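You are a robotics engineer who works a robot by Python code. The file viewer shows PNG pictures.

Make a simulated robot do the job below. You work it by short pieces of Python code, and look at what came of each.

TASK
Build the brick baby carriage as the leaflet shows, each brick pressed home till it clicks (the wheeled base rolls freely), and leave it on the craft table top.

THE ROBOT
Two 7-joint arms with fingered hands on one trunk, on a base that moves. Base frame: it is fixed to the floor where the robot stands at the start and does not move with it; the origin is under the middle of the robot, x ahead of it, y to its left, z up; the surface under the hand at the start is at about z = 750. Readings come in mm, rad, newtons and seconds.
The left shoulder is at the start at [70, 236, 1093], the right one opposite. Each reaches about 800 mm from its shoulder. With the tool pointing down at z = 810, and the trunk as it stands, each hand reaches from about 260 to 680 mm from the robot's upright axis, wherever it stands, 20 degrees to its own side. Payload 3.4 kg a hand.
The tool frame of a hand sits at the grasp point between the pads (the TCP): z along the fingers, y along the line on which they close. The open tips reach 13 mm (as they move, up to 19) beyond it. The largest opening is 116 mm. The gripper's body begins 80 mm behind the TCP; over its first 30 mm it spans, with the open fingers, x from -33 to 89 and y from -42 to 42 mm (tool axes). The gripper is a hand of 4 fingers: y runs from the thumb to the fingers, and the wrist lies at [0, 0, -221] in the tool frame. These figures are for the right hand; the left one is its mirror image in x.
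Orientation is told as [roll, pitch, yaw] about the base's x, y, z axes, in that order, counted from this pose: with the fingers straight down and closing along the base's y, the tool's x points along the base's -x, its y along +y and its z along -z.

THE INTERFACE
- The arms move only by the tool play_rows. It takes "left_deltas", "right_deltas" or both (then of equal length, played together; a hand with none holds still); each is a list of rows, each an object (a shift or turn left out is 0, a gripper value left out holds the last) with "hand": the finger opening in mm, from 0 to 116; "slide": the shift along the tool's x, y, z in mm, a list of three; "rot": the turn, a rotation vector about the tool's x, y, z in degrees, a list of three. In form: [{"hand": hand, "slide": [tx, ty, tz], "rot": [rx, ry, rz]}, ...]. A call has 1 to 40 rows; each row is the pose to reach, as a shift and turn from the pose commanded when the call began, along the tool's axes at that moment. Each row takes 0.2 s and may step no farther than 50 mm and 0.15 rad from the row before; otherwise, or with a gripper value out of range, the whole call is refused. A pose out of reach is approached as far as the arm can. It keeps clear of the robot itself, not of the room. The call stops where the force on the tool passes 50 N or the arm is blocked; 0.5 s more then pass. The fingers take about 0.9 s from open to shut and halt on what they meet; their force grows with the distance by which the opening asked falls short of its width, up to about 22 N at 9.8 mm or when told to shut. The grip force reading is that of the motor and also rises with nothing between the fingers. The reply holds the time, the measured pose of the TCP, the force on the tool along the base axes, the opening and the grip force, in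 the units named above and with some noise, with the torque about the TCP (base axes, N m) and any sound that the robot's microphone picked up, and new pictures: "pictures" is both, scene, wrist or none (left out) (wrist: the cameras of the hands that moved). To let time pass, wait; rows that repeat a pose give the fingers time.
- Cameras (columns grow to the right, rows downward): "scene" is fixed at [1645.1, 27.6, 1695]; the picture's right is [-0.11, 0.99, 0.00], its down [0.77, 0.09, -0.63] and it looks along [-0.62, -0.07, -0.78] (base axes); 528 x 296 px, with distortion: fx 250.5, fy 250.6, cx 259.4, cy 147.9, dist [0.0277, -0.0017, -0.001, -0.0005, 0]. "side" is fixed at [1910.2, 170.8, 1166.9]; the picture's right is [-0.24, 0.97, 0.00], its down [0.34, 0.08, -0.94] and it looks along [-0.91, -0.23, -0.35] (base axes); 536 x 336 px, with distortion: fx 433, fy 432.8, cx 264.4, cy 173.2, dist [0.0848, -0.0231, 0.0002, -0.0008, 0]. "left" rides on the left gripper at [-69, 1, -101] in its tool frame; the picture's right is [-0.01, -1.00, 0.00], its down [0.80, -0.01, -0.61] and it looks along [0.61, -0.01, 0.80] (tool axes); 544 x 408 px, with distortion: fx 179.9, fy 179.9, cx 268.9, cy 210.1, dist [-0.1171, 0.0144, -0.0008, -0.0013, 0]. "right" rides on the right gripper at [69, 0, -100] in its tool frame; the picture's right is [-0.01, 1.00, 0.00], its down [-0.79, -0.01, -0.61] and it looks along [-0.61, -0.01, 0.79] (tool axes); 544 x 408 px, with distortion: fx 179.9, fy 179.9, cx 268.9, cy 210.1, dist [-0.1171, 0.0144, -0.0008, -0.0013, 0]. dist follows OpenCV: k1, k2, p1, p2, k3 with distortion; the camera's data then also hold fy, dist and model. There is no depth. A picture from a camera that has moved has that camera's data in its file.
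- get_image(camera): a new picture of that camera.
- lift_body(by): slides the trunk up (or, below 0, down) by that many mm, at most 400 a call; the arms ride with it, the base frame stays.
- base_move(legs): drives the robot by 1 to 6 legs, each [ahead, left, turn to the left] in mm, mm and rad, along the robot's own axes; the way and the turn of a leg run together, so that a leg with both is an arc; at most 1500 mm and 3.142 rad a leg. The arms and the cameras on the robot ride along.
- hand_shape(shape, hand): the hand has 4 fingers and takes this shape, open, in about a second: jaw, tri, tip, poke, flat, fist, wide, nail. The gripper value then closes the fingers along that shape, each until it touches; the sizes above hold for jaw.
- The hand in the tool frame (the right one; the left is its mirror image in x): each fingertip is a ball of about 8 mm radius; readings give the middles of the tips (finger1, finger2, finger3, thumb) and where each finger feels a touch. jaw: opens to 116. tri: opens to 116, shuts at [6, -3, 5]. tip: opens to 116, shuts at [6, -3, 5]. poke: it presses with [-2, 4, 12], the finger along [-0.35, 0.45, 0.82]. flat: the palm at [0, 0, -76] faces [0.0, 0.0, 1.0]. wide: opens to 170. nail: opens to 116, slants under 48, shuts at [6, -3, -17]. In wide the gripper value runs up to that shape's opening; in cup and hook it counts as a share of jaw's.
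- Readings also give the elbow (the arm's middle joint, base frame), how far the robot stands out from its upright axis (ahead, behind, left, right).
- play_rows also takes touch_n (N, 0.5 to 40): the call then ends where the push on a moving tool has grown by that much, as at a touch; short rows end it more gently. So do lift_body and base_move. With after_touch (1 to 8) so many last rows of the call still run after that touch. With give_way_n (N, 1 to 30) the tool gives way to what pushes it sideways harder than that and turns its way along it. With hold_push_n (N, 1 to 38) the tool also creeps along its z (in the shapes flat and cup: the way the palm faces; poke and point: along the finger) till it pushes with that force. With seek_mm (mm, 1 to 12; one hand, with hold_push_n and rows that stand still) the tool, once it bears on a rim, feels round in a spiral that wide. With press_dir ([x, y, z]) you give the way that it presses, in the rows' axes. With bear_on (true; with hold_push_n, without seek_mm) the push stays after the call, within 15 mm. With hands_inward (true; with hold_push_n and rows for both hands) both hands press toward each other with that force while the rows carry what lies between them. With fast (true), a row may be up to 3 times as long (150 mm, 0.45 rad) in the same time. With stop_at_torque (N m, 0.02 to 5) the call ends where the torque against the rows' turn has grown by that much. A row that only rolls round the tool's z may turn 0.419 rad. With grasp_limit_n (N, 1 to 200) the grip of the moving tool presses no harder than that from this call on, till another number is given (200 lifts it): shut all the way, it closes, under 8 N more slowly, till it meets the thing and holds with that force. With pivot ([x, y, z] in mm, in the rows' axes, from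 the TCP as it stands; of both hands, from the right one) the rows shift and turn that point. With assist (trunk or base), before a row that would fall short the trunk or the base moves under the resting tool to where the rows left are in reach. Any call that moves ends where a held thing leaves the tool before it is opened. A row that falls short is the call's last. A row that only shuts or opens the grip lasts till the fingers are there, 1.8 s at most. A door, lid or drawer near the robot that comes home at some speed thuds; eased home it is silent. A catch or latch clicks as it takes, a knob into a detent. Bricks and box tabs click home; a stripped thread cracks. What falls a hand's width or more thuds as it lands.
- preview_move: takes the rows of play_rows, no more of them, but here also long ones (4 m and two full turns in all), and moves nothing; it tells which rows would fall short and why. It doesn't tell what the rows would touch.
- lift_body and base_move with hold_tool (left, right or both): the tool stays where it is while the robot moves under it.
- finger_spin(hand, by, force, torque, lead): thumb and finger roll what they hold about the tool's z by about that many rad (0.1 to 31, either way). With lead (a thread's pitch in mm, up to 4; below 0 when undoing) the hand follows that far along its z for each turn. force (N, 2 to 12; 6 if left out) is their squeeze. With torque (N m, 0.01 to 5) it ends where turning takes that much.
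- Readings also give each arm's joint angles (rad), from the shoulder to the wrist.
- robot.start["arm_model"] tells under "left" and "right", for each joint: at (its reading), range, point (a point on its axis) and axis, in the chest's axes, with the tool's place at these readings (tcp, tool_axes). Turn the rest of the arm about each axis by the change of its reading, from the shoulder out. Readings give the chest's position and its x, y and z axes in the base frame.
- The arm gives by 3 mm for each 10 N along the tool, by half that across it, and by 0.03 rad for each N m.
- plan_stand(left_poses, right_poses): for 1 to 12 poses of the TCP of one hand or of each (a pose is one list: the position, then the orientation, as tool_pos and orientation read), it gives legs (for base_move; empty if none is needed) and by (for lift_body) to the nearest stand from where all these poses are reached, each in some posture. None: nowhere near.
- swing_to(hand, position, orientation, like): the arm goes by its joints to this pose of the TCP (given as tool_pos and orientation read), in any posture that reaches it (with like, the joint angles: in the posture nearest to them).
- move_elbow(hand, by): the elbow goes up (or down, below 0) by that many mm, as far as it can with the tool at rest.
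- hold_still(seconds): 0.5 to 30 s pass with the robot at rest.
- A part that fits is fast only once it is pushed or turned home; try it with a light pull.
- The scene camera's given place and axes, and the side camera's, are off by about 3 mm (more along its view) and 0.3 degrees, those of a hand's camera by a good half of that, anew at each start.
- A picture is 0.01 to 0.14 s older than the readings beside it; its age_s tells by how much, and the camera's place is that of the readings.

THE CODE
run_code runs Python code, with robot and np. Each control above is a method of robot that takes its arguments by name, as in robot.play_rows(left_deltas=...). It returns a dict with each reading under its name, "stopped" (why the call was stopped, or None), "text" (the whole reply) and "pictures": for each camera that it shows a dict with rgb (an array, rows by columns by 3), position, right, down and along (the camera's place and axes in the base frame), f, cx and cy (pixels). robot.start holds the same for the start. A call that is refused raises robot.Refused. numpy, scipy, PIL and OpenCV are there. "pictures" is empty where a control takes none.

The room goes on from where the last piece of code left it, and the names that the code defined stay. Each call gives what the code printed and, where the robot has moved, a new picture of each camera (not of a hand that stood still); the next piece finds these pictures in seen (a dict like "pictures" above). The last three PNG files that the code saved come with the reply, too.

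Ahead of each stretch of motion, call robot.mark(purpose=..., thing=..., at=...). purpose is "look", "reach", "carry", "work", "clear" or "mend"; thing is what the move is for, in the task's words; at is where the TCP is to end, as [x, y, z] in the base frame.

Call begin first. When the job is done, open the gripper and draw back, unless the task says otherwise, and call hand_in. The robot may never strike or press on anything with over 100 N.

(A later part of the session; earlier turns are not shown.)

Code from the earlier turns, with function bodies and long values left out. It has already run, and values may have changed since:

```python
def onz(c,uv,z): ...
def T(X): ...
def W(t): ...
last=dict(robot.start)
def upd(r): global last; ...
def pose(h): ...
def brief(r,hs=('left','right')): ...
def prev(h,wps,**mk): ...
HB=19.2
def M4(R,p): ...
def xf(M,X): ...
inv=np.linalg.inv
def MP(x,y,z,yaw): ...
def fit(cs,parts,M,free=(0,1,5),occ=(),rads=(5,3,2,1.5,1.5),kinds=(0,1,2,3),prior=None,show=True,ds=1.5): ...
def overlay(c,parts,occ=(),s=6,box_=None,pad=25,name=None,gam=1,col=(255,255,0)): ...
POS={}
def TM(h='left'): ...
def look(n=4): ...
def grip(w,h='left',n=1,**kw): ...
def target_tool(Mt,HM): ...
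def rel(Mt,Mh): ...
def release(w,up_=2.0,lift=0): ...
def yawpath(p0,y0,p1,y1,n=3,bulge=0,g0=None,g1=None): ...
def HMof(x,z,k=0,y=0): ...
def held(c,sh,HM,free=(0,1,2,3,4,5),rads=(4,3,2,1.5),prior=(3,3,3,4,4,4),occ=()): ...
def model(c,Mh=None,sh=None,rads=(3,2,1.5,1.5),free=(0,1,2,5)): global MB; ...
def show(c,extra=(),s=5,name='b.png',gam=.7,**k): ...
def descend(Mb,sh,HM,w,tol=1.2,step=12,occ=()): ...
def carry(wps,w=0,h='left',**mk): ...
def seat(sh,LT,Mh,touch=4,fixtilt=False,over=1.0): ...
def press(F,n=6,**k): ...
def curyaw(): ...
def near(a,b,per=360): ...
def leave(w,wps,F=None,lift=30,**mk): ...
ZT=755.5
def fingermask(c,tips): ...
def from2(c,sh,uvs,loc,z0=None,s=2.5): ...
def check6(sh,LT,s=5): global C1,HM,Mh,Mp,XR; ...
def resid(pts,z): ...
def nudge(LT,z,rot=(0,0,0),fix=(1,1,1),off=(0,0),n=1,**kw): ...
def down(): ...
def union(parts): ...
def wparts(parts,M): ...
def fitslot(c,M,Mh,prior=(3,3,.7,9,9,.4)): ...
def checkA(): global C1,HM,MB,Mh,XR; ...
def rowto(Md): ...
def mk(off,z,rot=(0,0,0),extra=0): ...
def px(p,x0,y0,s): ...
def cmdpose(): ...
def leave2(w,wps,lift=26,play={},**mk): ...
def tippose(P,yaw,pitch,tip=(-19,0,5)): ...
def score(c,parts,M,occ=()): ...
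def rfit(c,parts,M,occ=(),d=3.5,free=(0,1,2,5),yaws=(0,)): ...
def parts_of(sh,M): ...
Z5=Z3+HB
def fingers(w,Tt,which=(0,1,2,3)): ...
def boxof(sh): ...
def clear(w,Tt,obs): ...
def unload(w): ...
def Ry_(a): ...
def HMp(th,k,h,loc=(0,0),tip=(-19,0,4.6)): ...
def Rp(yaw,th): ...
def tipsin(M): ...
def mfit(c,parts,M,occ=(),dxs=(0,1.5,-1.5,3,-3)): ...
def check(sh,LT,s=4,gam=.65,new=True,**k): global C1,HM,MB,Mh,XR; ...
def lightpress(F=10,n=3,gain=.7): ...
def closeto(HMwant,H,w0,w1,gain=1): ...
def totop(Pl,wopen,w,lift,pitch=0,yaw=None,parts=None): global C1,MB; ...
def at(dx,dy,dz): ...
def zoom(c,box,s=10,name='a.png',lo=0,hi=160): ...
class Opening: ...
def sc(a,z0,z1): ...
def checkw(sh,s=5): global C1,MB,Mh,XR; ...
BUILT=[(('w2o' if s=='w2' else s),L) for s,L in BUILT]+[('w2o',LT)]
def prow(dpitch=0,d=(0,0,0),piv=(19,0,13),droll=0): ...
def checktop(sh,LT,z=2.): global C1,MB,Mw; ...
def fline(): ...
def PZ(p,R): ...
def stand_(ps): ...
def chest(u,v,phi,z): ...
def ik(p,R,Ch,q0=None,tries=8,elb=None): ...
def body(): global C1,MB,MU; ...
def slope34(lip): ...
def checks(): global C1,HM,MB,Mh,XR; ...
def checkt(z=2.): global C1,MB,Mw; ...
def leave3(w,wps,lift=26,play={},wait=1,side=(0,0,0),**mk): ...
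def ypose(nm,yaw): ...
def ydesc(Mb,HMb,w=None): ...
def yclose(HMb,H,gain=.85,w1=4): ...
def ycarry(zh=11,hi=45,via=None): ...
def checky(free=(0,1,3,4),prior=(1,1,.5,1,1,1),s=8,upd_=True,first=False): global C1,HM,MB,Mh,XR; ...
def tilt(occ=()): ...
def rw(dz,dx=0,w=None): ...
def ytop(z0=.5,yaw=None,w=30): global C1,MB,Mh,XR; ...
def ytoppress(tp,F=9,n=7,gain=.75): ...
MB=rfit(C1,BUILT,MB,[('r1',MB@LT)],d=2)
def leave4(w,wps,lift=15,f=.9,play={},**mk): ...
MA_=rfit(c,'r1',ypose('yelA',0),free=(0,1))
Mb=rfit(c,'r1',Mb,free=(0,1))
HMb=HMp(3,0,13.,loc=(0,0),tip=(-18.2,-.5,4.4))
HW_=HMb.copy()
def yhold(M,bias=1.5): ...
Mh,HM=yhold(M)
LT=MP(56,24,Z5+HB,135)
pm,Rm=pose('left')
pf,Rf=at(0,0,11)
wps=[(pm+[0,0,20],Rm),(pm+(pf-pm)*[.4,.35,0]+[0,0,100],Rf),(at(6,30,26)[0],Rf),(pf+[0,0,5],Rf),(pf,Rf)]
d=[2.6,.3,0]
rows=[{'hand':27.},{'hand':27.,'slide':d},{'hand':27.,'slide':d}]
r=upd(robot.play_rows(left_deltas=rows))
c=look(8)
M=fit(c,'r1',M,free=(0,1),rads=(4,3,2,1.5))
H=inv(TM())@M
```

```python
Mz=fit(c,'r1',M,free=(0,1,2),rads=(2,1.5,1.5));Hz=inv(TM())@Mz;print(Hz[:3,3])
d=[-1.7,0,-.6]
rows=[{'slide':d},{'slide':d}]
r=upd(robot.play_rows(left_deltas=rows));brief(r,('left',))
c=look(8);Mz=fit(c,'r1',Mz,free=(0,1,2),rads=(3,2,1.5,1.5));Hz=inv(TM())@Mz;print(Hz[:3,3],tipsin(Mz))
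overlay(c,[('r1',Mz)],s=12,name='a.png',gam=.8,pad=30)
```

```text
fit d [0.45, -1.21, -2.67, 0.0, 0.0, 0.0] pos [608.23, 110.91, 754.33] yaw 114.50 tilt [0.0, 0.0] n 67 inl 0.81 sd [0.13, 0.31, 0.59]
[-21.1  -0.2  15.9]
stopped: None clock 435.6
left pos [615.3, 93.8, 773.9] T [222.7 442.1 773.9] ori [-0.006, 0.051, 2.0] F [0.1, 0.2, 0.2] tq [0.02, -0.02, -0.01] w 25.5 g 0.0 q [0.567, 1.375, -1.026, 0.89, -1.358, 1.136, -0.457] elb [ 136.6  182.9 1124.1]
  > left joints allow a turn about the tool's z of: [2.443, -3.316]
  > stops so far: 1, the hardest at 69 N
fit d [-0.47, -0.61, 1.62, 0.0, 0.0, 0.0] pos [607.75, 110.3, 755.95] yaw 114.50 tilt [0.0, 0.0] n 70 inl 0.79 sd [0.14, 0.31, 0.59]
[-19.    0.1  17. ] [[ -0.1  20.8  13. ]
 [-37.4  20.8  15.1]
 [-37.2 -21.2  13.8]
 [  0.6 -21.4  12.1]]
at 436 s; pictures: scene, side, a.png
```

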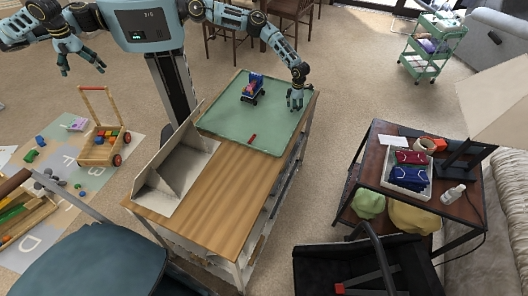

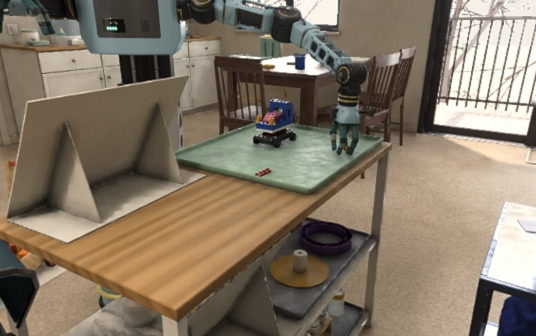

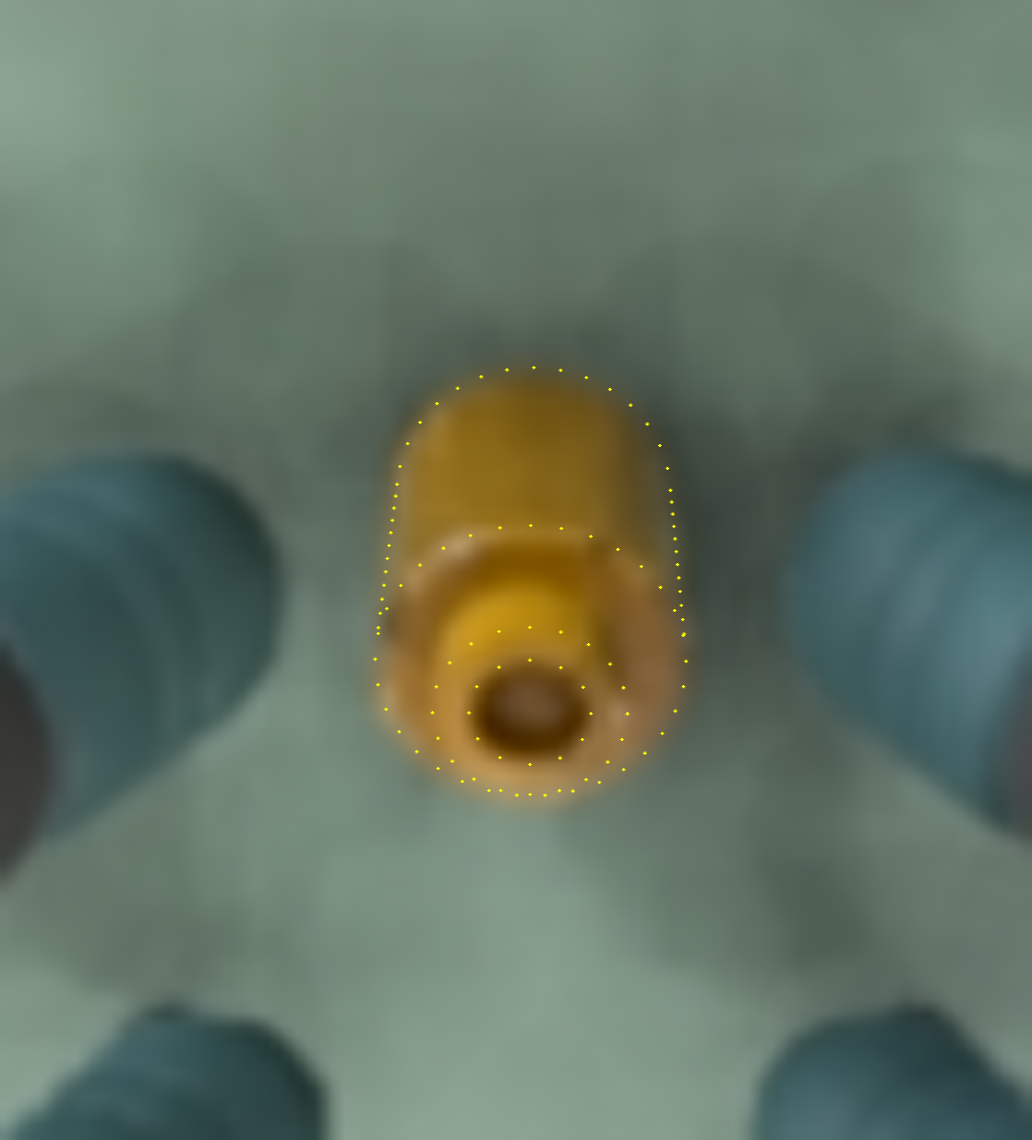

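```python
r=grip(4,n=1)
Mh,HM=yhold(Mz,1.3)
if abs(HM[0,3]+19.3)<1.6 and last['left_grasp_force']>5:
    pm,Rm=pose('left');pf,Rf=at(0,0,11)
    wps=[(pm+[0,0,20],Rm),(pm+(pf-pm)*[.4,.35,0]+[0,0,100],Rf),(at(6,30,26)[0],Rf),(pf+[0,0,5],Rf),(pf,Rf)]
    robot.mark(purpose='carry',thing='yellow round brick',at=[float(x) for x in at(0,0,0)[0]])
    r=carry(wps,w=0,step=34);print(r['left_fingertips'])
    checky(first=True)
```

```text
stopped: None clock 437.0
left pos [614.9, 93.8, 773.7] T [222.4 442.  773.7] ori [-0.006, 0.051, 2.0] F [-0.8, 0.7, 0.5] tq [0.02, 0.01, 0.01] w 10.3 g 14.7 q [0.567, 1.375, -1.026, 0.892, -1.358, 1.134, -0.457] elb [ 136.6  182.9 1124.1]
  > left_mean force: [0.21, -0.11, -0.04]
  > left_touch: [[-18.6, 9.5, 3.6], -, -, [-19.2, -6.1, 4.3]]
  > right_mean force: [0.02, 0.08, 0.1]
  > left joints allow a turn about the tool's z of: [2.443, -3.316]
  > stops so far: 1, the hardest at 69 N
[[-18.3, 14.4, 3.7], [19.5, 5.0, 2.0], [19.1, -4.3, 1.1], [-19.3, -10.9, 3.8]]
fit d [-1.54, -0.44, 0.0, 0.0, 0.0, 0.0] pos [606.21, 109.86, 757.25] yaw 114.50 tilt [0.0, 0.0] n 29 inl 0.62 sd [0.14, 0.11]
[-19.    1.3  15.5]
[[ -0.2  13.2  11.7]
 [-37.8   3.7  15.4]
 [-37.3  -5.6  16.3]
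 [  0.9 -12.1  11.7]]
stopped: None clock 439.8
left pos [616.2, -147.2, 880.8] T [299.3 213.6 880.8] ori [-0.007, 0.049, 2.007] F [-0.7, -0.3, -0.3] tq [0.01, -0.01, -0.01] w 9.1 g 21.5 q [0.518, 2.061, -1.068, 2.269, -1.477, 0.908, 0.433] elb [  65.1  120.9 1280.9]
  > left_touch: [[-18.8, 9.7, 4.2], -, -, [-19.2, -6.0, 4.2]]
  > left joints allow a turn about the tool's z of: [3.316, -2.618]
  > stops so far: 1, the hardest at 69 N
[[-18.9, 14.4, 3.2], [19.5, 5.0, 2.0], [19.1, -4.3, 1.1], [-19.3, -10.9, 3.8]]
fit d [-0.29, 0.28, 0.0, 0.04, -0.33, 0.0] pos [607.12, -130.88, 864.39] yaw 114.90 tilt [-0.33, -0.17] n 32 inl 0.61 sd [0.17, 0.15, 0.41, 0.41]
  in tool [-19.41, 1.45, 15.47] drot [0.31, 0.1, 0.01]
fit d [0.22, 0.11, 0.74, 0.0, 0.0, 0.04] pos [545.03, -134.12, 788.24] yaw -20.20 tilt [0.0, 0.0] n 1332 inl 0.70 sd [0.03, 0.02, 0.07, 0.02]
score 0.54
REL pos [-0.47, -1.15, 12.15] rot [-0.37, -0.01, 0.11]
at 440 s; pictures: scene, left, side, a.png, b.png
```

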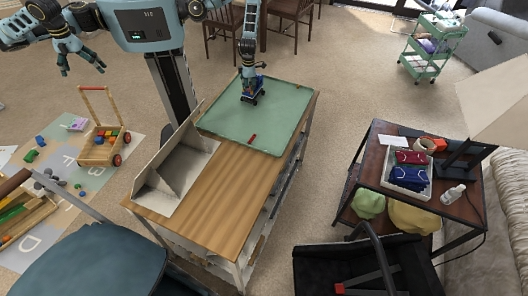

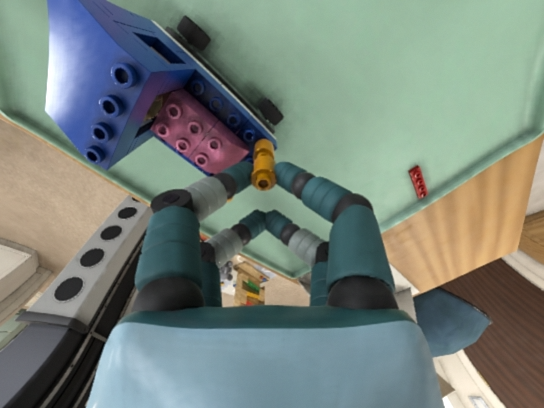

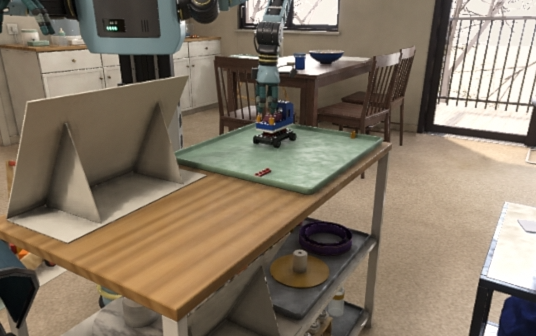

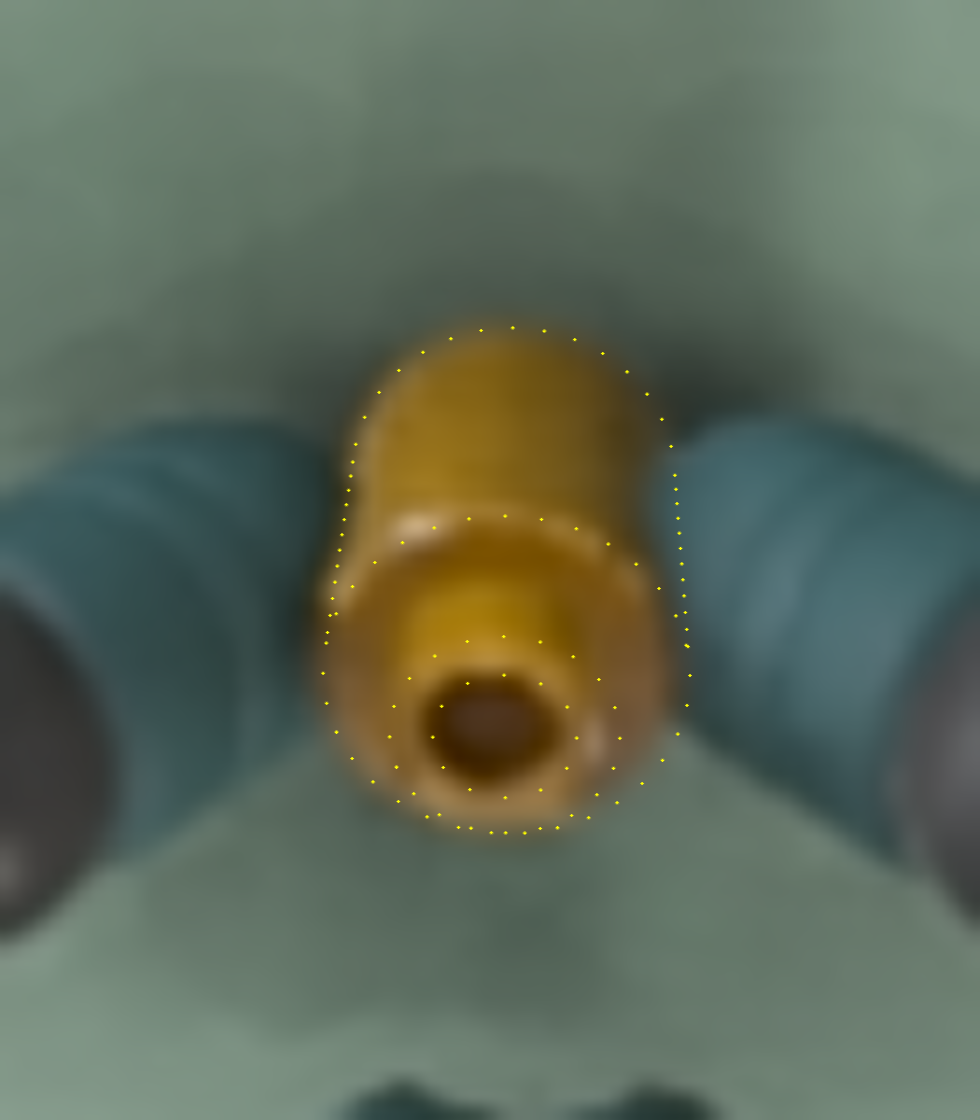

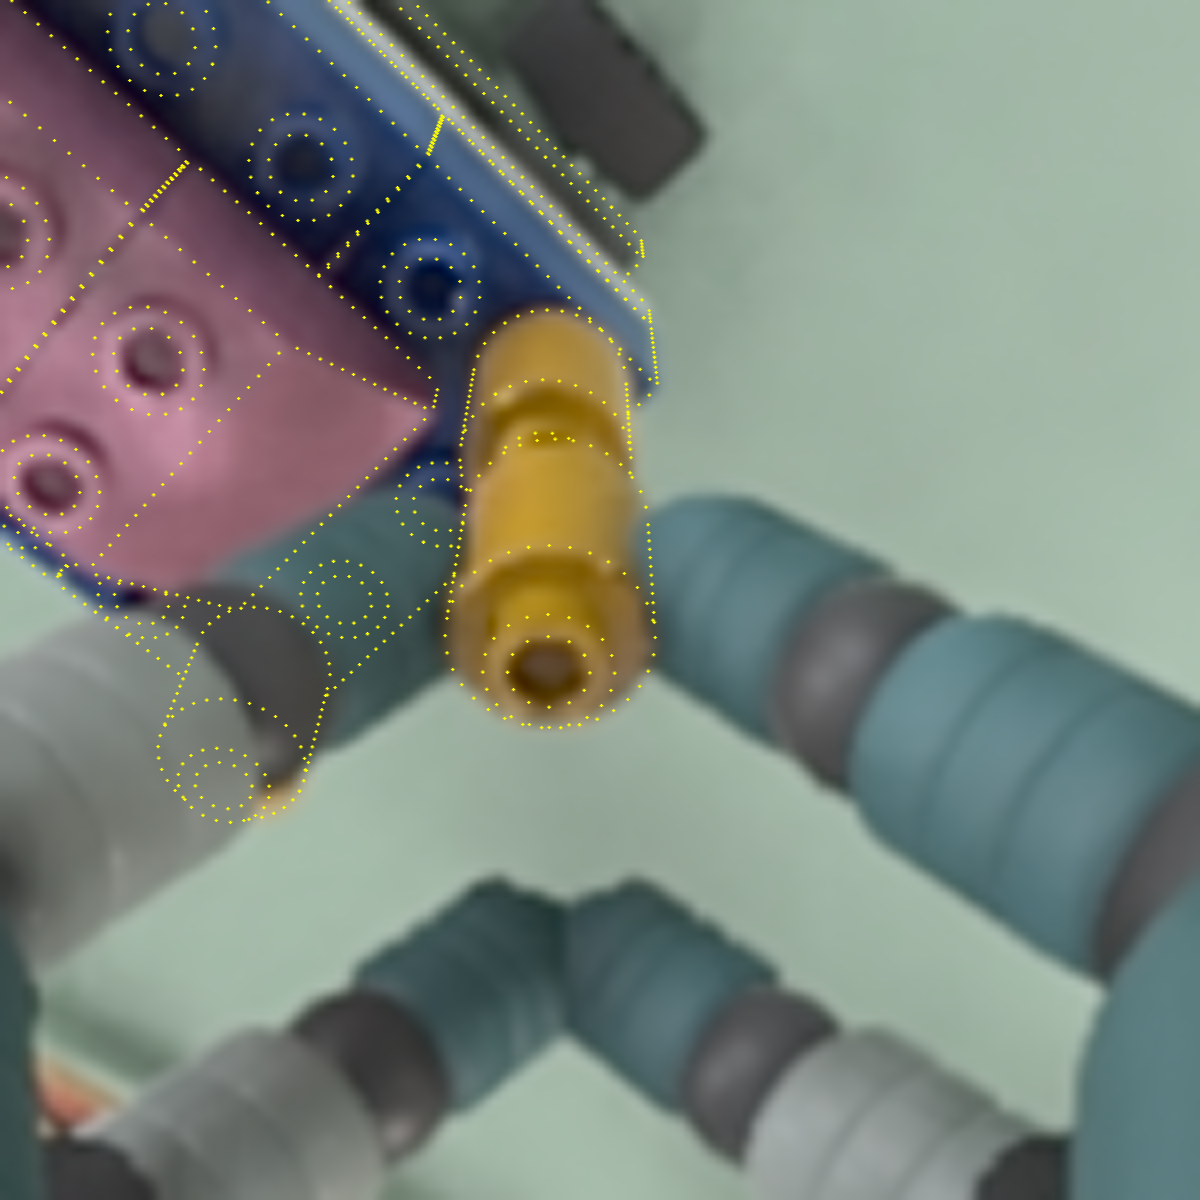

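```python
r=nudge(LT,6.4,fix=(0,0,0),off=(-.1,-.2),n=2)
checky(free=(0,1),s=8)
```

```text
nudge [-0.7  1.   5.7] [0. 0. 0.]
stopped: None clock 440.5
left pos [616.0, -147.4, 876.2] T [299.1 213.3 876.2] ori [-0.005, 0.048, 2.008] F [0.4, 0.0, -0.3] tq [-0.02, -0.02, -0.01] w 9.1 g 21.2 q [0.51, 2.053, -1.079, 2.264, -1.489, 0.894, 0.436] elb [  64.3  124.1 1277.1]
  > left_touch: [[-19.4, 9.7, 4.2], -, -, [-18.5, -6.7, 4.2]]
  > left joints allow a turn about the tool's z of: [3.316, -2.618]
  > stops so far: 1, the hardest at 69 N
fit d [0.08, -0.07, 0.0, 0.0, 0.0, 0.0] pos [606.94, -131.16, 859.81] yaw 114.96 tilt [-0.2, -0.17] n 32 inl 0.60 sd [0.13, 0.1]
  in tool [-19.31, 1.41, 15.48] drot [-0.0, 0.0, 0.0]
fit d [-0.0, -0.01, -0.01, 0.0, 0.0, -0.0] pos [546.63, -133.86, 789.45] yaw -20.19 tilt [0.0, 0.0] n 1329 inl 0.69 sd [0.03, 0.02, 0.06, 0.02]
  score 0.54
REL pos [-0.24, 0.7, 6.36] rot [-0.26, -0.07, 0.14]
at 441 s; pictures: scene, left, side, b.png
```

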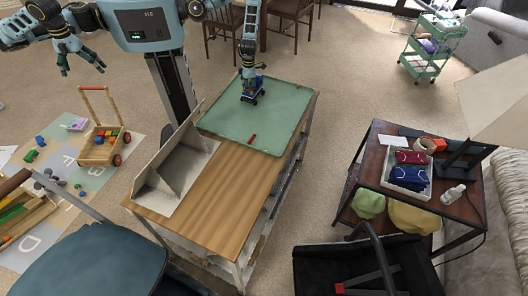

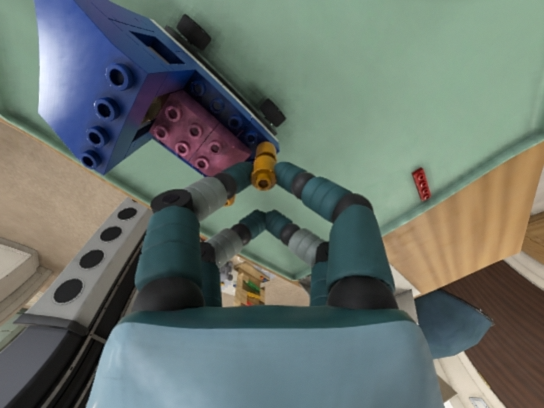

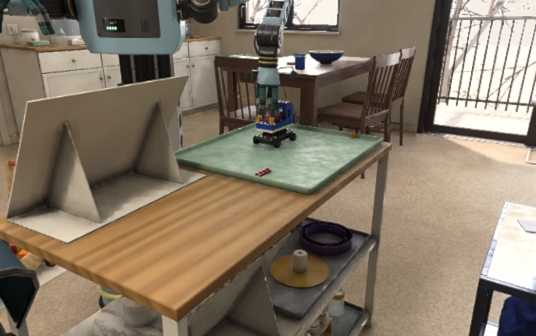

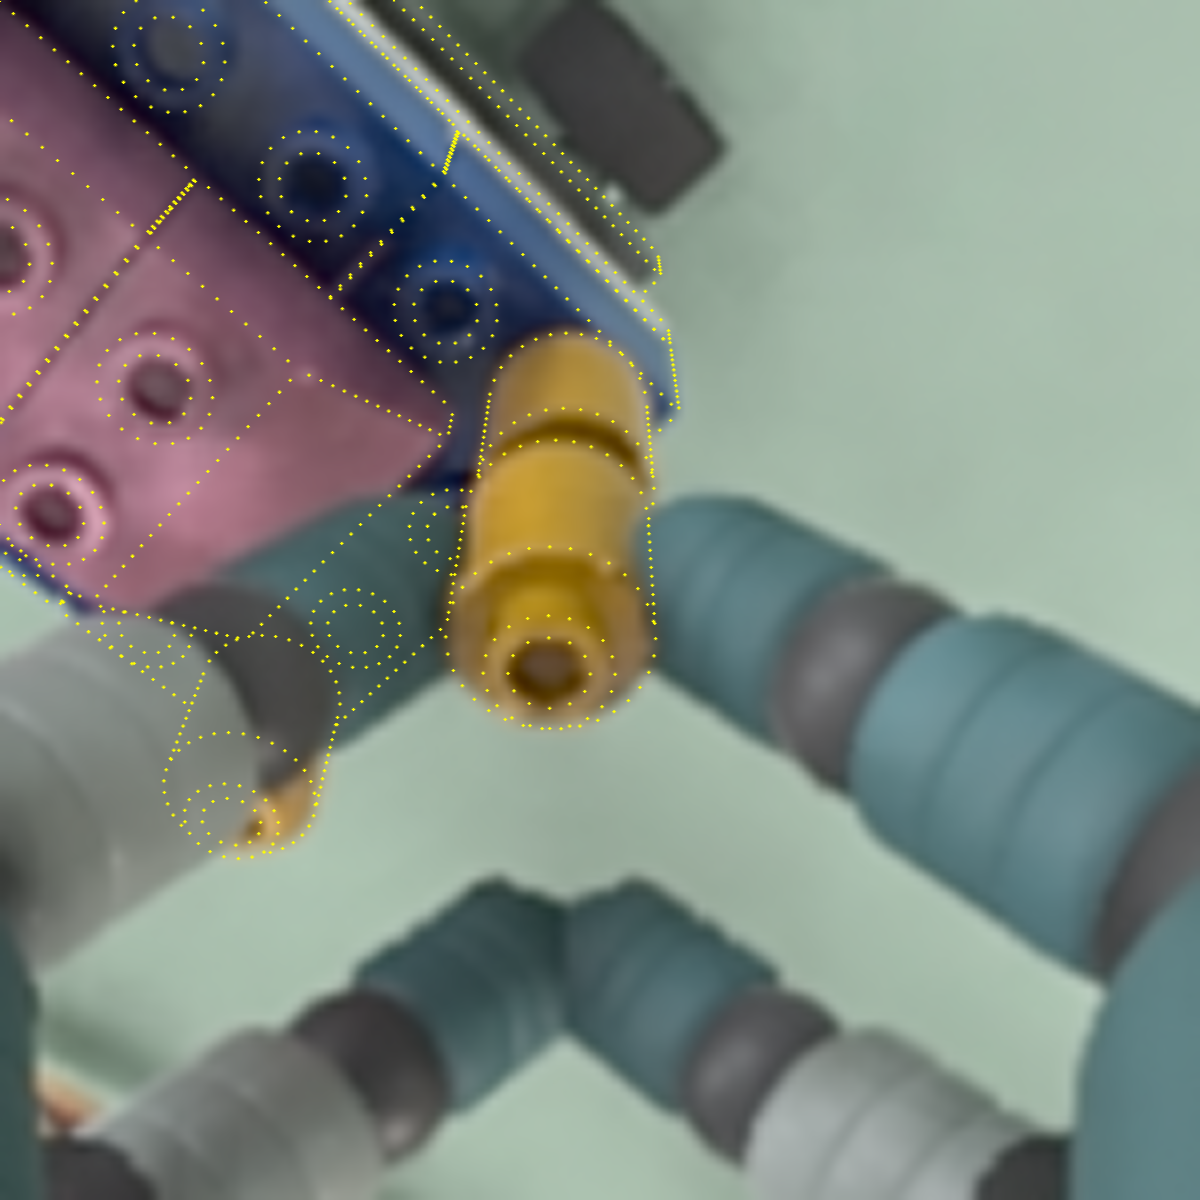

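```python
r=nudge(LT,4.7,fix=(0,0,0),off=(-.15,-.05),n=1)
checky(free=(0,1),s=8)
```

```text
nudge [-0.2 -0.7  1.7] [-0.  0.  0.]
stopped: None clock 441.1
left pos [616.5, -146.5, 873.3] T [299.3 214.3 873.3] ori [-0.005, 0.048, 2.008] F [0.8, 0.1, 0.0] tq [0.0, 0.02, -0.02] w 9.1 g 22.2 q [0.506, 2.044, -1.079, 2.257, -1.494, 0.892, 0.436] elb [  64.4  124.5 1279.7]
  > left_touch: [[-19.4, 9.5, 4.5], -, -, [-19.3, -6.4, 3.9]]
  > left joints allow a turn about the tool's z of: [3.316, -2.618]
  > stops so far: 1, the hardest at 69 N
fit d [0.17, -0.26, 0.0, 0.0, 0.0, 0.0] pos [607.61, -130.52, 856.91] yaw 114.96 tilt [-0.2, -0.17] n 32 inl 0.48 sd [0.14, 0.12]
  in tool [-19.01, 1.37, 15.49] drot [-0.0, 0.0, 0.0]
fit d [-0.03, -0.02, -0.09, 0.0, 0.0, 0.0] pos [546.44, -133.9, 788.97] yaw -20.15 tilt [0.0, 0.0] n 1255 inl 0.70 sd [0.03, 0.02, 0.06, 0.02]
  score 0.53
REL pos [-0.02, -0.36, 3.94] rot [-0.26, -0.07, 0.1]
at 441 s; pictures: scene, side, b.png
```

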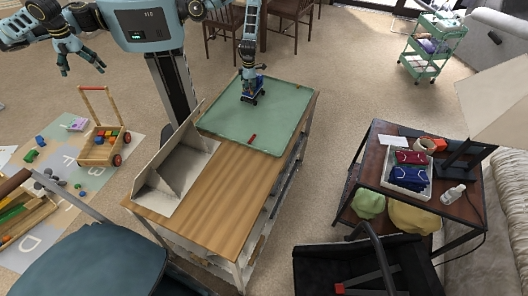

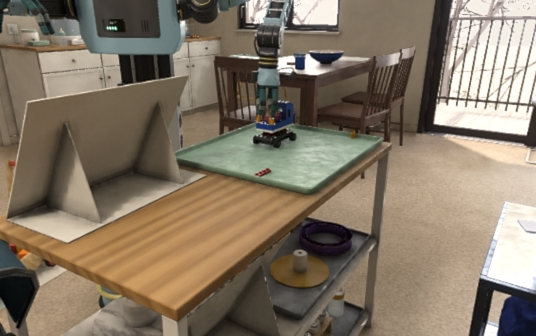

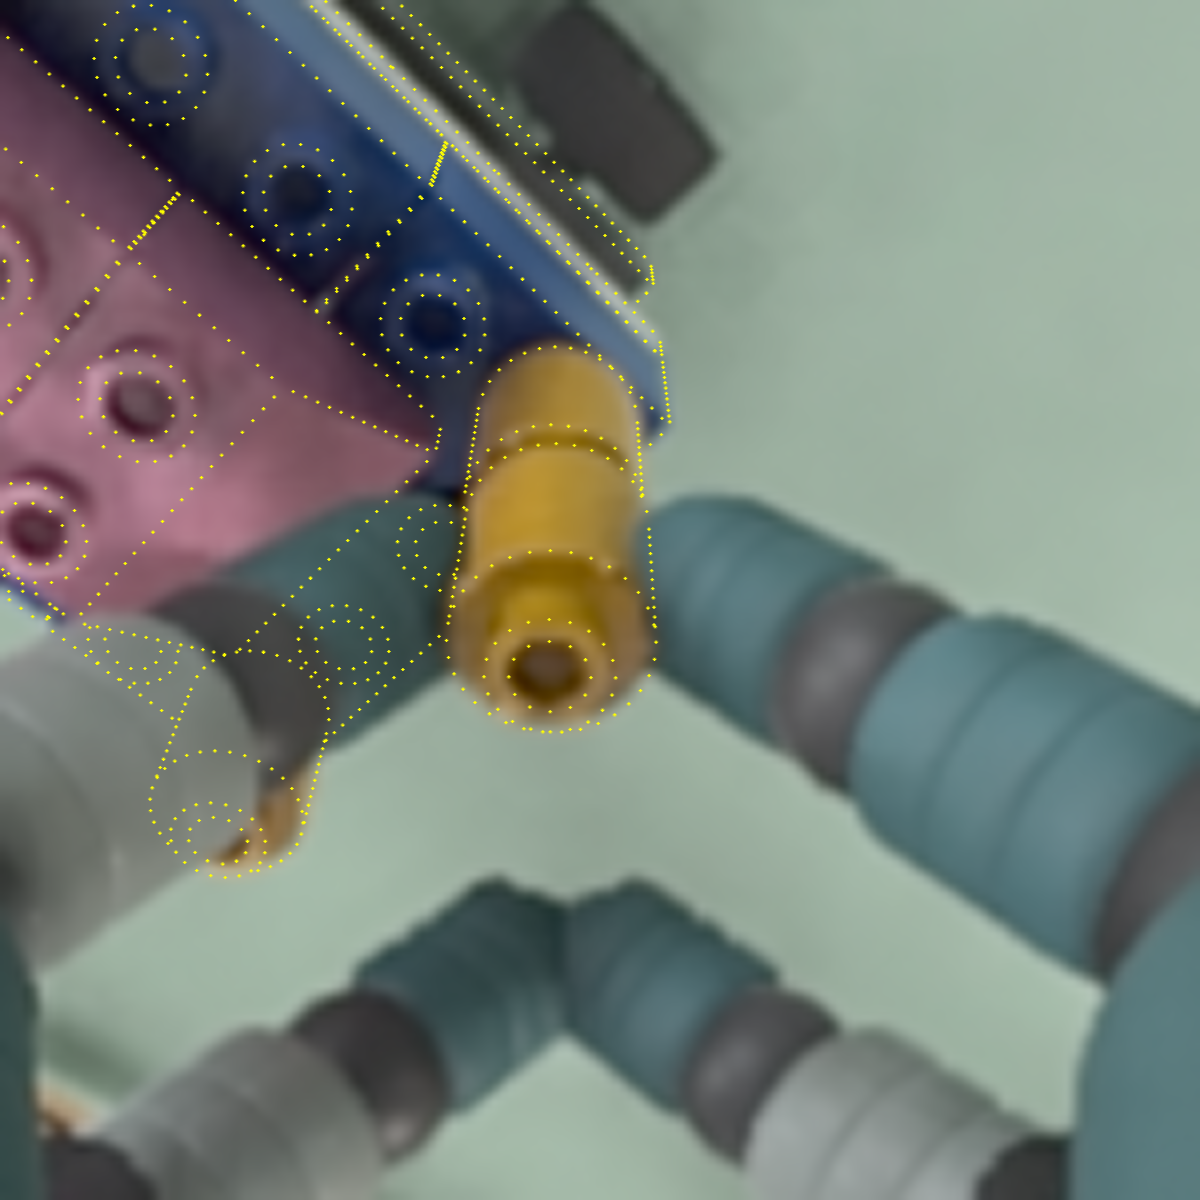

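```python
robot.mark(purpose='work',thing='yellow round brick',at=[float(x) for x in at(0,0,0)[0]])
sl=(pose('left')[1].T@((MB@LT)[:3,:3]@np.array([-.35,.1,0]))).tolist()
r=upd(robot.play_rows(left_deltas=[{'slide':sl}]*10,hold_push_n=10,press_dir=down()));brief(r,('left',))
checky(free=(0,1,2,3,4),prior=(1,1,.8,2.5,2.5,1));fline();M6=tilt([('r1',Mh)]);print(tipsin(MB@LT))
```

```text
stopped: None clock 443.3
left pos [616.5, -147.4, 872.1] T [299.6 213.5 872.1] ori [-0.005, 0.042, 2.004] F [1.4, 2.3, 9.9] tq [0.12, 0.12, 0.0] w 9.5 g 21.9 q [0.499, 2.035, -1.073, 2.255, -1.511, 0.894, 0.452] elb [  66.5  126.1 1275.8]
  > left_mean force: [0.36, 1.3, 9.97]
  > left_touch: [[-19.2, 9.3, 4.1], -, -, [-18.6, -5.9, 3.6]]
  > right_mean force: [-0.2, 0.24, 0.25]
  > left joints allow a turn about the tool's z of: [3.316, -3.316]
  > stops so far: 1, the hardest at 69 N
fit d [0.29, -0.28, -0.21, -0.8, -1.02, 0.0] pos [607.92, -131.57, 855.61] yaw 114.73 tilt [-1.08, 0.31] n 33 inl 0.74 sd [0.18, 0.23, 0.35, 0.61, 0.58]
  in tool [-18.64, 1.22, 15.71] drot [0.59, 1.15, 0.02]
fit d [-0.11, -0.07, -0.28, 0.0, 0.0, 0.01] pos [546.32, -134.66, 788.74] yaw -20.33 tilt [0.0, 0.0] n 1261 inl 0.73 sd [0.03, 0.02, 0.06, 0.02]
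  score 0.55
REL pos [-0.28, -0.7, 2.87] rot [-0.85, 0.74, 0.06]
F carriage [0.5 2.6 9.9] line at TCP height x 54.7 y 19.6
carriage tilt [0.3 0.2 0. ]
[[  0.5  12.5  15.3]
 [-37.8   3.1  18.2]
 [-37.4  -6.2  19.1]
 [  0.9 -12.8  14.8]]
at 443 s; pictures: scene, side, b.png
```

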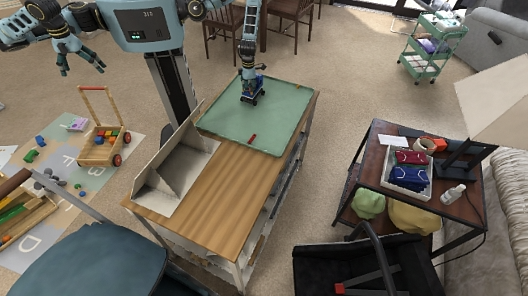

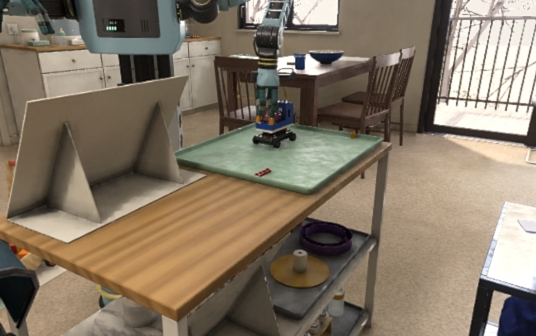

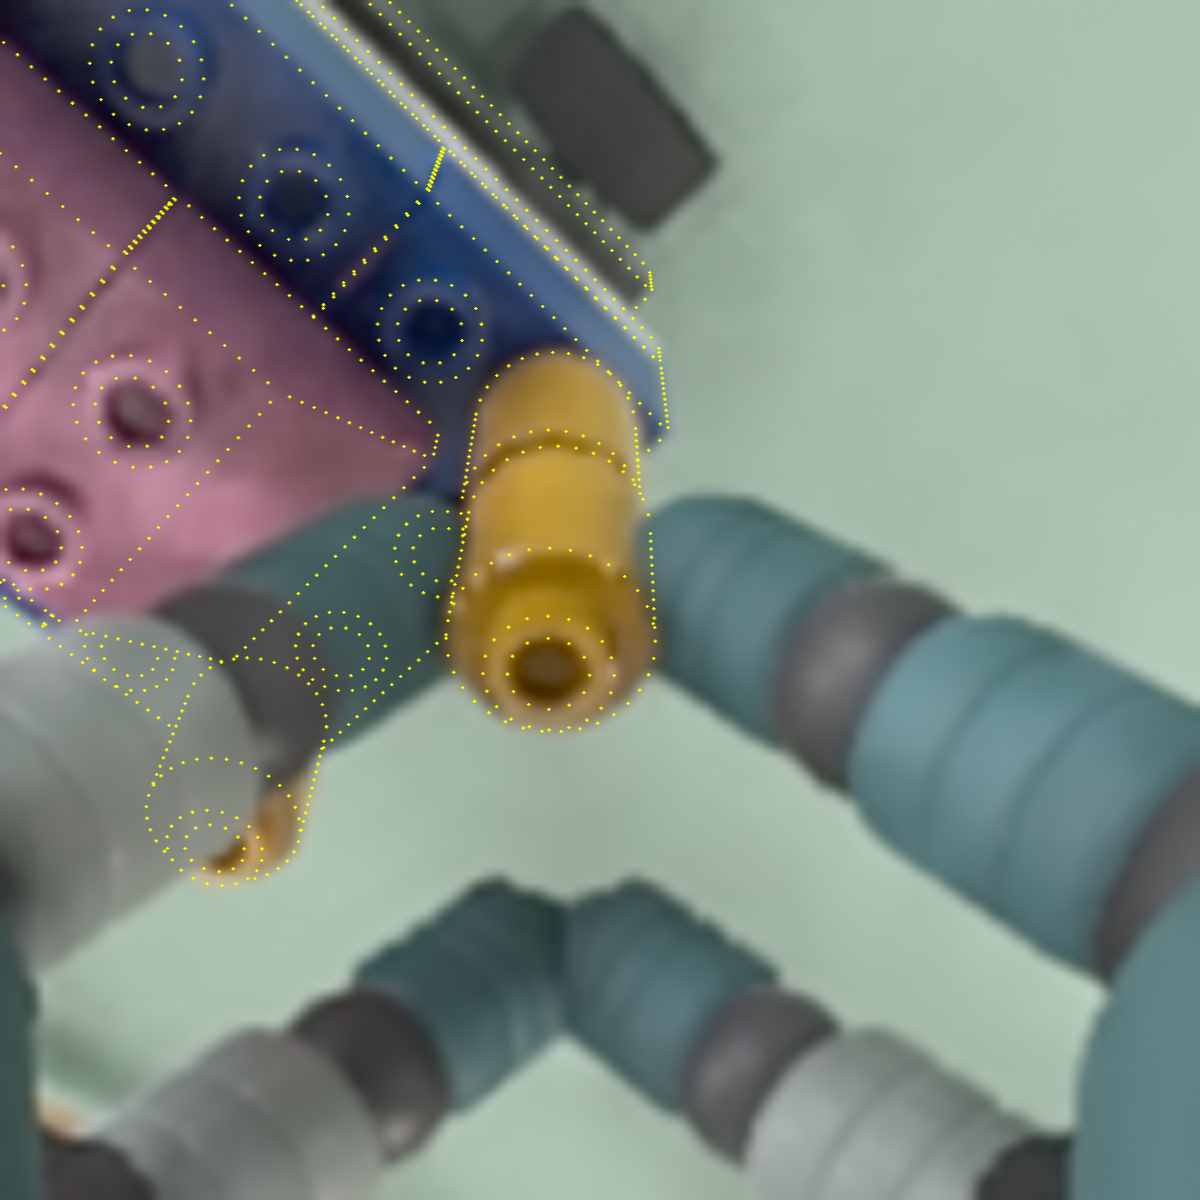

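```python
rows=[prow(0,(0,y,0)) for y in (.3,.55,.55,.55,.55,.55)]
r=upd(robot.play_rows(left_deltas=rows,hold_push_n=11,press_dir=down()));brief(r,('left',))
checky(free=(0,1,2,3,4),prior=(1,1,.8,2.5,2.5,1));fline();M6=tilt([('r1',Mh)]);print(tipsin(MB@LT))
```

```text
stopped: None clock 444.8
left pos [616.2, -147.9, 867.5] T [299.5 212.9 867.5] ori [-0.005, 0.047, 2.007] F [-0.3, -0.8, 4.2] tq [0.04, 0.0, 0.0] w 9.5 g 22.5 q [0.496, 2.028, -1.08, 2.25, -1.513, 0.887, 0.45] elb [  69.3  126.7 1276.1]
  > left_mean force: [0.16, -0.18, 6.1]
  > left_touch: [[-19.0, 8.7, 3.8], -, -, [-18.8, -6.1, 3.7]]
  > right_mean force: [-0.1, -0.02, -0.23]
  > left joints allow a turn about the tool's z of: [3.316, -3.316]
  > heard: click
  > stops so far: 1, the hardest at 69 N
fit d [-0.25, 0.48, -0.16, 1.16, 0.66, 0.0] pos [607.36, -131.69, 850.76] yaw 114.90 tilt [-0.54, -0.59] n 28 inl 0.73 sd [0.23, 0.26, 0.35, 0.68, 0.66]
  in tool [-19.19, 1.24, 15.85] drot [-0.11, -1.34, 0.0]
fit d [-0.11, -0.06, -0.27, 0.0, 0.0, 0.04] pos [545.91, -134.88, 787.35] yaw -19.92 tilt [0.0, 0.0] n 1258 inl 0.76 sd [0.03, 0.02, 0.06, 0.02]
  score 0.56
REL pos [-0.54, -0.44, -0.58] rot [-0.74, -0.31, -0.18]
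F carriage [-0.  -0.9  4.2] line at TCP height x 67.3 y 20.7
carriage tilt [0.3 0.2 0. ]
[[ -0.2  12.8  12. ]
 [-38.5   3.4  15. ]
 [-38.1  -5.9  16. ]
 [  0.1 -12.5  11.5]]
at 445 s; pictures: scene, left, side, b.png
```

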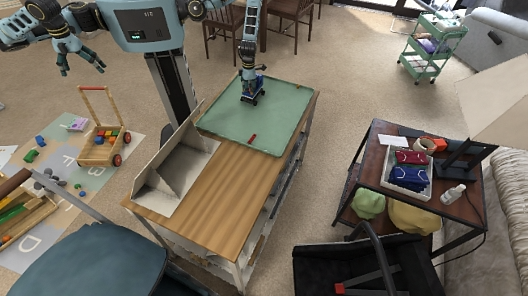

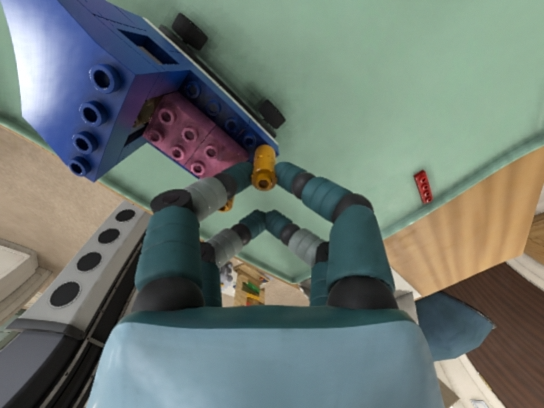

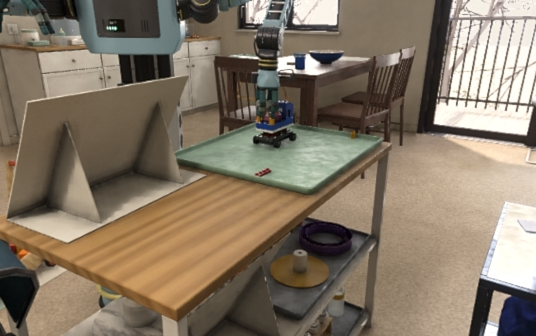

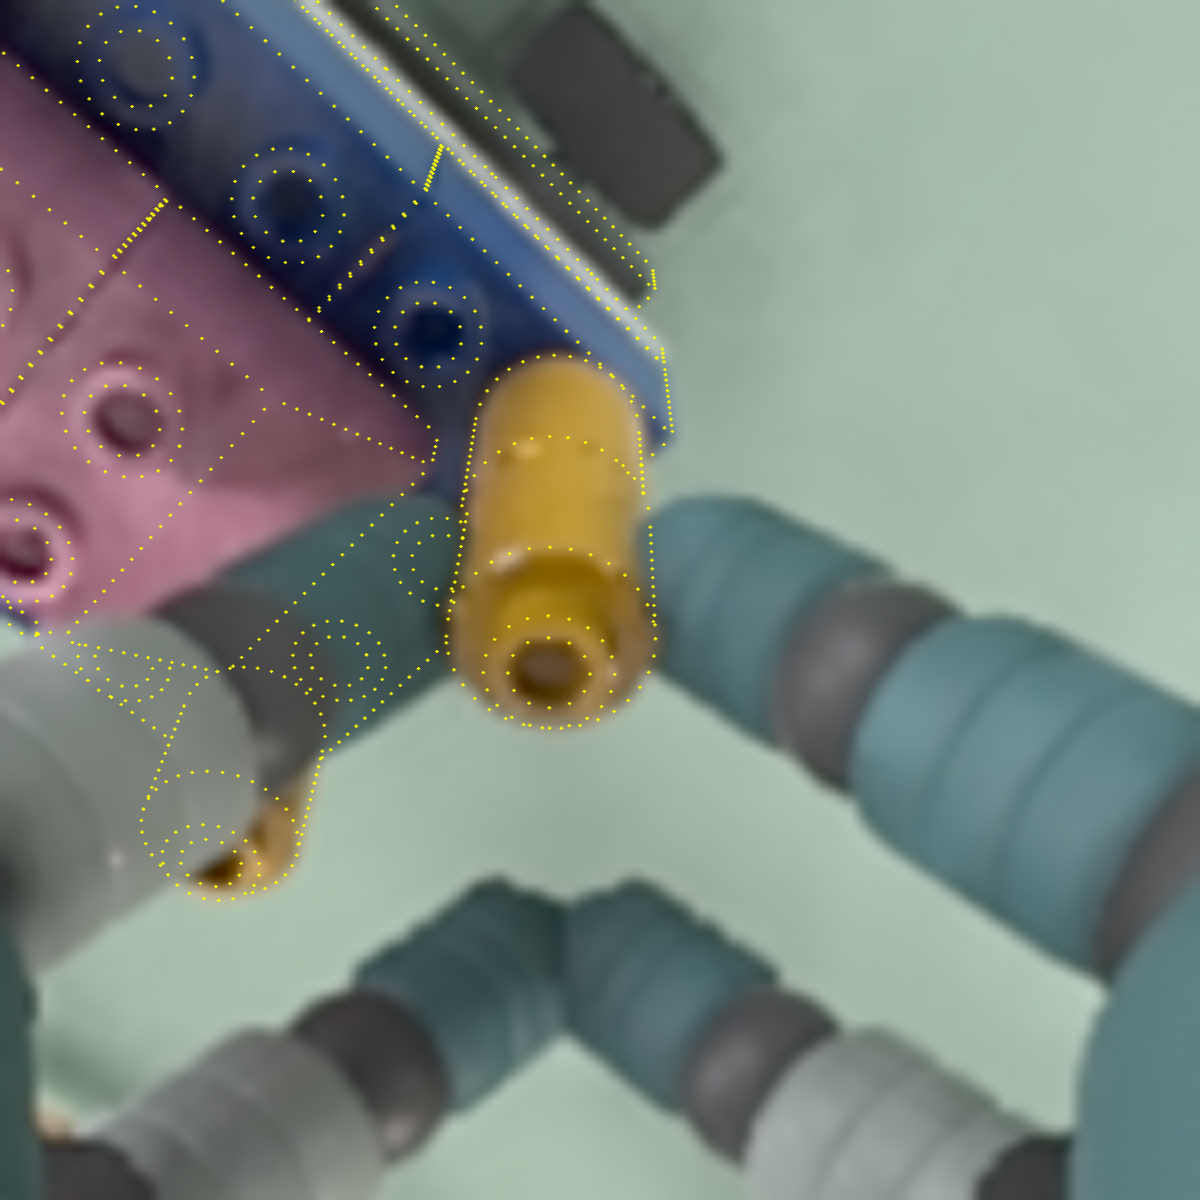

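```python
BUILT.append(('r1',LT.copy()));MB[2,3]=787.5
Mb=ypose('yelA',161.7);HMb=HMp(3,0,13.,tip=(-18.8,-.3,4.4))
pg,Rg=target_tool(Mb,HMb);pm,Rm=pose('left')
wps=[(W([275,290,902.]),Rp(122,3),30),(W([120,385,860.]),Rp(152,3),32),(pg+[0,0,45],Rg,32),(pg+[0,0,28],Rg,32)]
prev('left',[(pm+[0,0,30],Rm)]+wps+[(pg,Rg)])
robot.mark(purpose='reach',thing='yellow round brick',at=[float(x) for x in pg])
r=leave4(28,wps,lift=30,step=34)
c=look();Mb=rfit(c,'r1',Mb,free=(0,1));overlay(c,[('r1',Mb)],s=8,name='a.png',gam=.8,pad=60);print(r['left_fingertips'],T(Mb[:3,3]))
col=c['rgb'][125:160,240:248].mean(1)
for k,v in enumerate(col[::2]): print(125+2*k,np.round(v),np.round(T(onz(c,[244,125+2*k],769)),1)[:2],np.round(T(onz(c,[244,125+2*k],ZT)),1)[:2])
```

```text
every row is in reach
left fingertips at the last pose, as now bent (base frame): [[424.0, 102.0, 766.0], [463.0, 98.0, 770.0], [466.0, 108.0, 771.0], [432.0, 126.0, 766.0]]
stopped: None clock 449.6
left pos [446.2, 109.6, 800.5] T [ 57.2 404.  800.5] ori [0.001, 0.056, 2.816] F [-0.6, 0.7, 0.3] tq [0.01, -0.01, 0.0] w 33.1 g 0.1 q [0.574, 1.744, -1.566, 1.021, -0.705, 0.895, -0.105] elb [  77.2  156.7 1200.1]
  > left joints allow a turn about the tool's z of: [2.967, -3.142]
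  > stops so far: 1, the hardest at 69 N
fit d [-0.0, 0.0, 0.0, 0.0, 0.0, 0.0] pos [430.09, 115.53, 755.5] yaw 161.70 tilt [0.0, 0.0] n 69 inl 0.63 sd [0.1, 0.08]
score 0.55
[[-19.2, 24.9, 5.0], [19.6, 23.9, 4.0], [19.4, -23.7, 4.5], [-19.2, -23.6, 4.3]] [ 40.1 404.6 755.5]
125 [62. 49. 32.] [ 15.8 389. ] [ 19.4 387.2]
127 [67. 69. 54.] [ 17.2 388.9] [ 20.9 387.1]
129 [120. 144. 128.] [ 18.5 388.8] [ 22.4 387. ]
131 [124. 152. 135.] [ 19.9 388.7] [ 23.9 386.9]
133 [129. 157. 140.] [ 21.3 388.6] [ 25.4 386.8]
135 [128. 155. 139.] [ 22.7 388.5] [ 27.  386.6]
137 [116. 140. 124.] [ 24.1 388.4] [ 28.5 386.5]
139 [106. 127. 110.] [ 25.5 388.3] [ 30.1 386.4]
141 [ 88. 107.  90.] [ 27.  388.2] [ 31.7 386.3]
143 [69. 85. 70.] [ 28.5 388. ] [ 33.3 386.1]
145 [70. 85. 72.] [ 30.  387.9] [ 35. 386.]
147 [76. 93. 79.] [ 31.5 387.8] [ 36.7 385.9]
149 [ 83. 102.  87.] [ 33.  387.7] [ 38.3 385.7]
151 [ 87. 105.  90.] [ 34.5 387.6] [ 40.1 385.6]
153 [ 89. 109.  93.] [ 36.1 387.4] [ 41.8 385.5]
155 [ 91. 111.  95.] [ 37.7 387.3] [ 43.5 385.3]
157 [ 95. 115.  99.] [ 39.3 387.2] [ 45.3 385.2]
159 [ 99. 119. 103.] [ 40.9 387.1] [ 47.1 385. ]
at 450 s; pictures: scene, left, side, a.png
```

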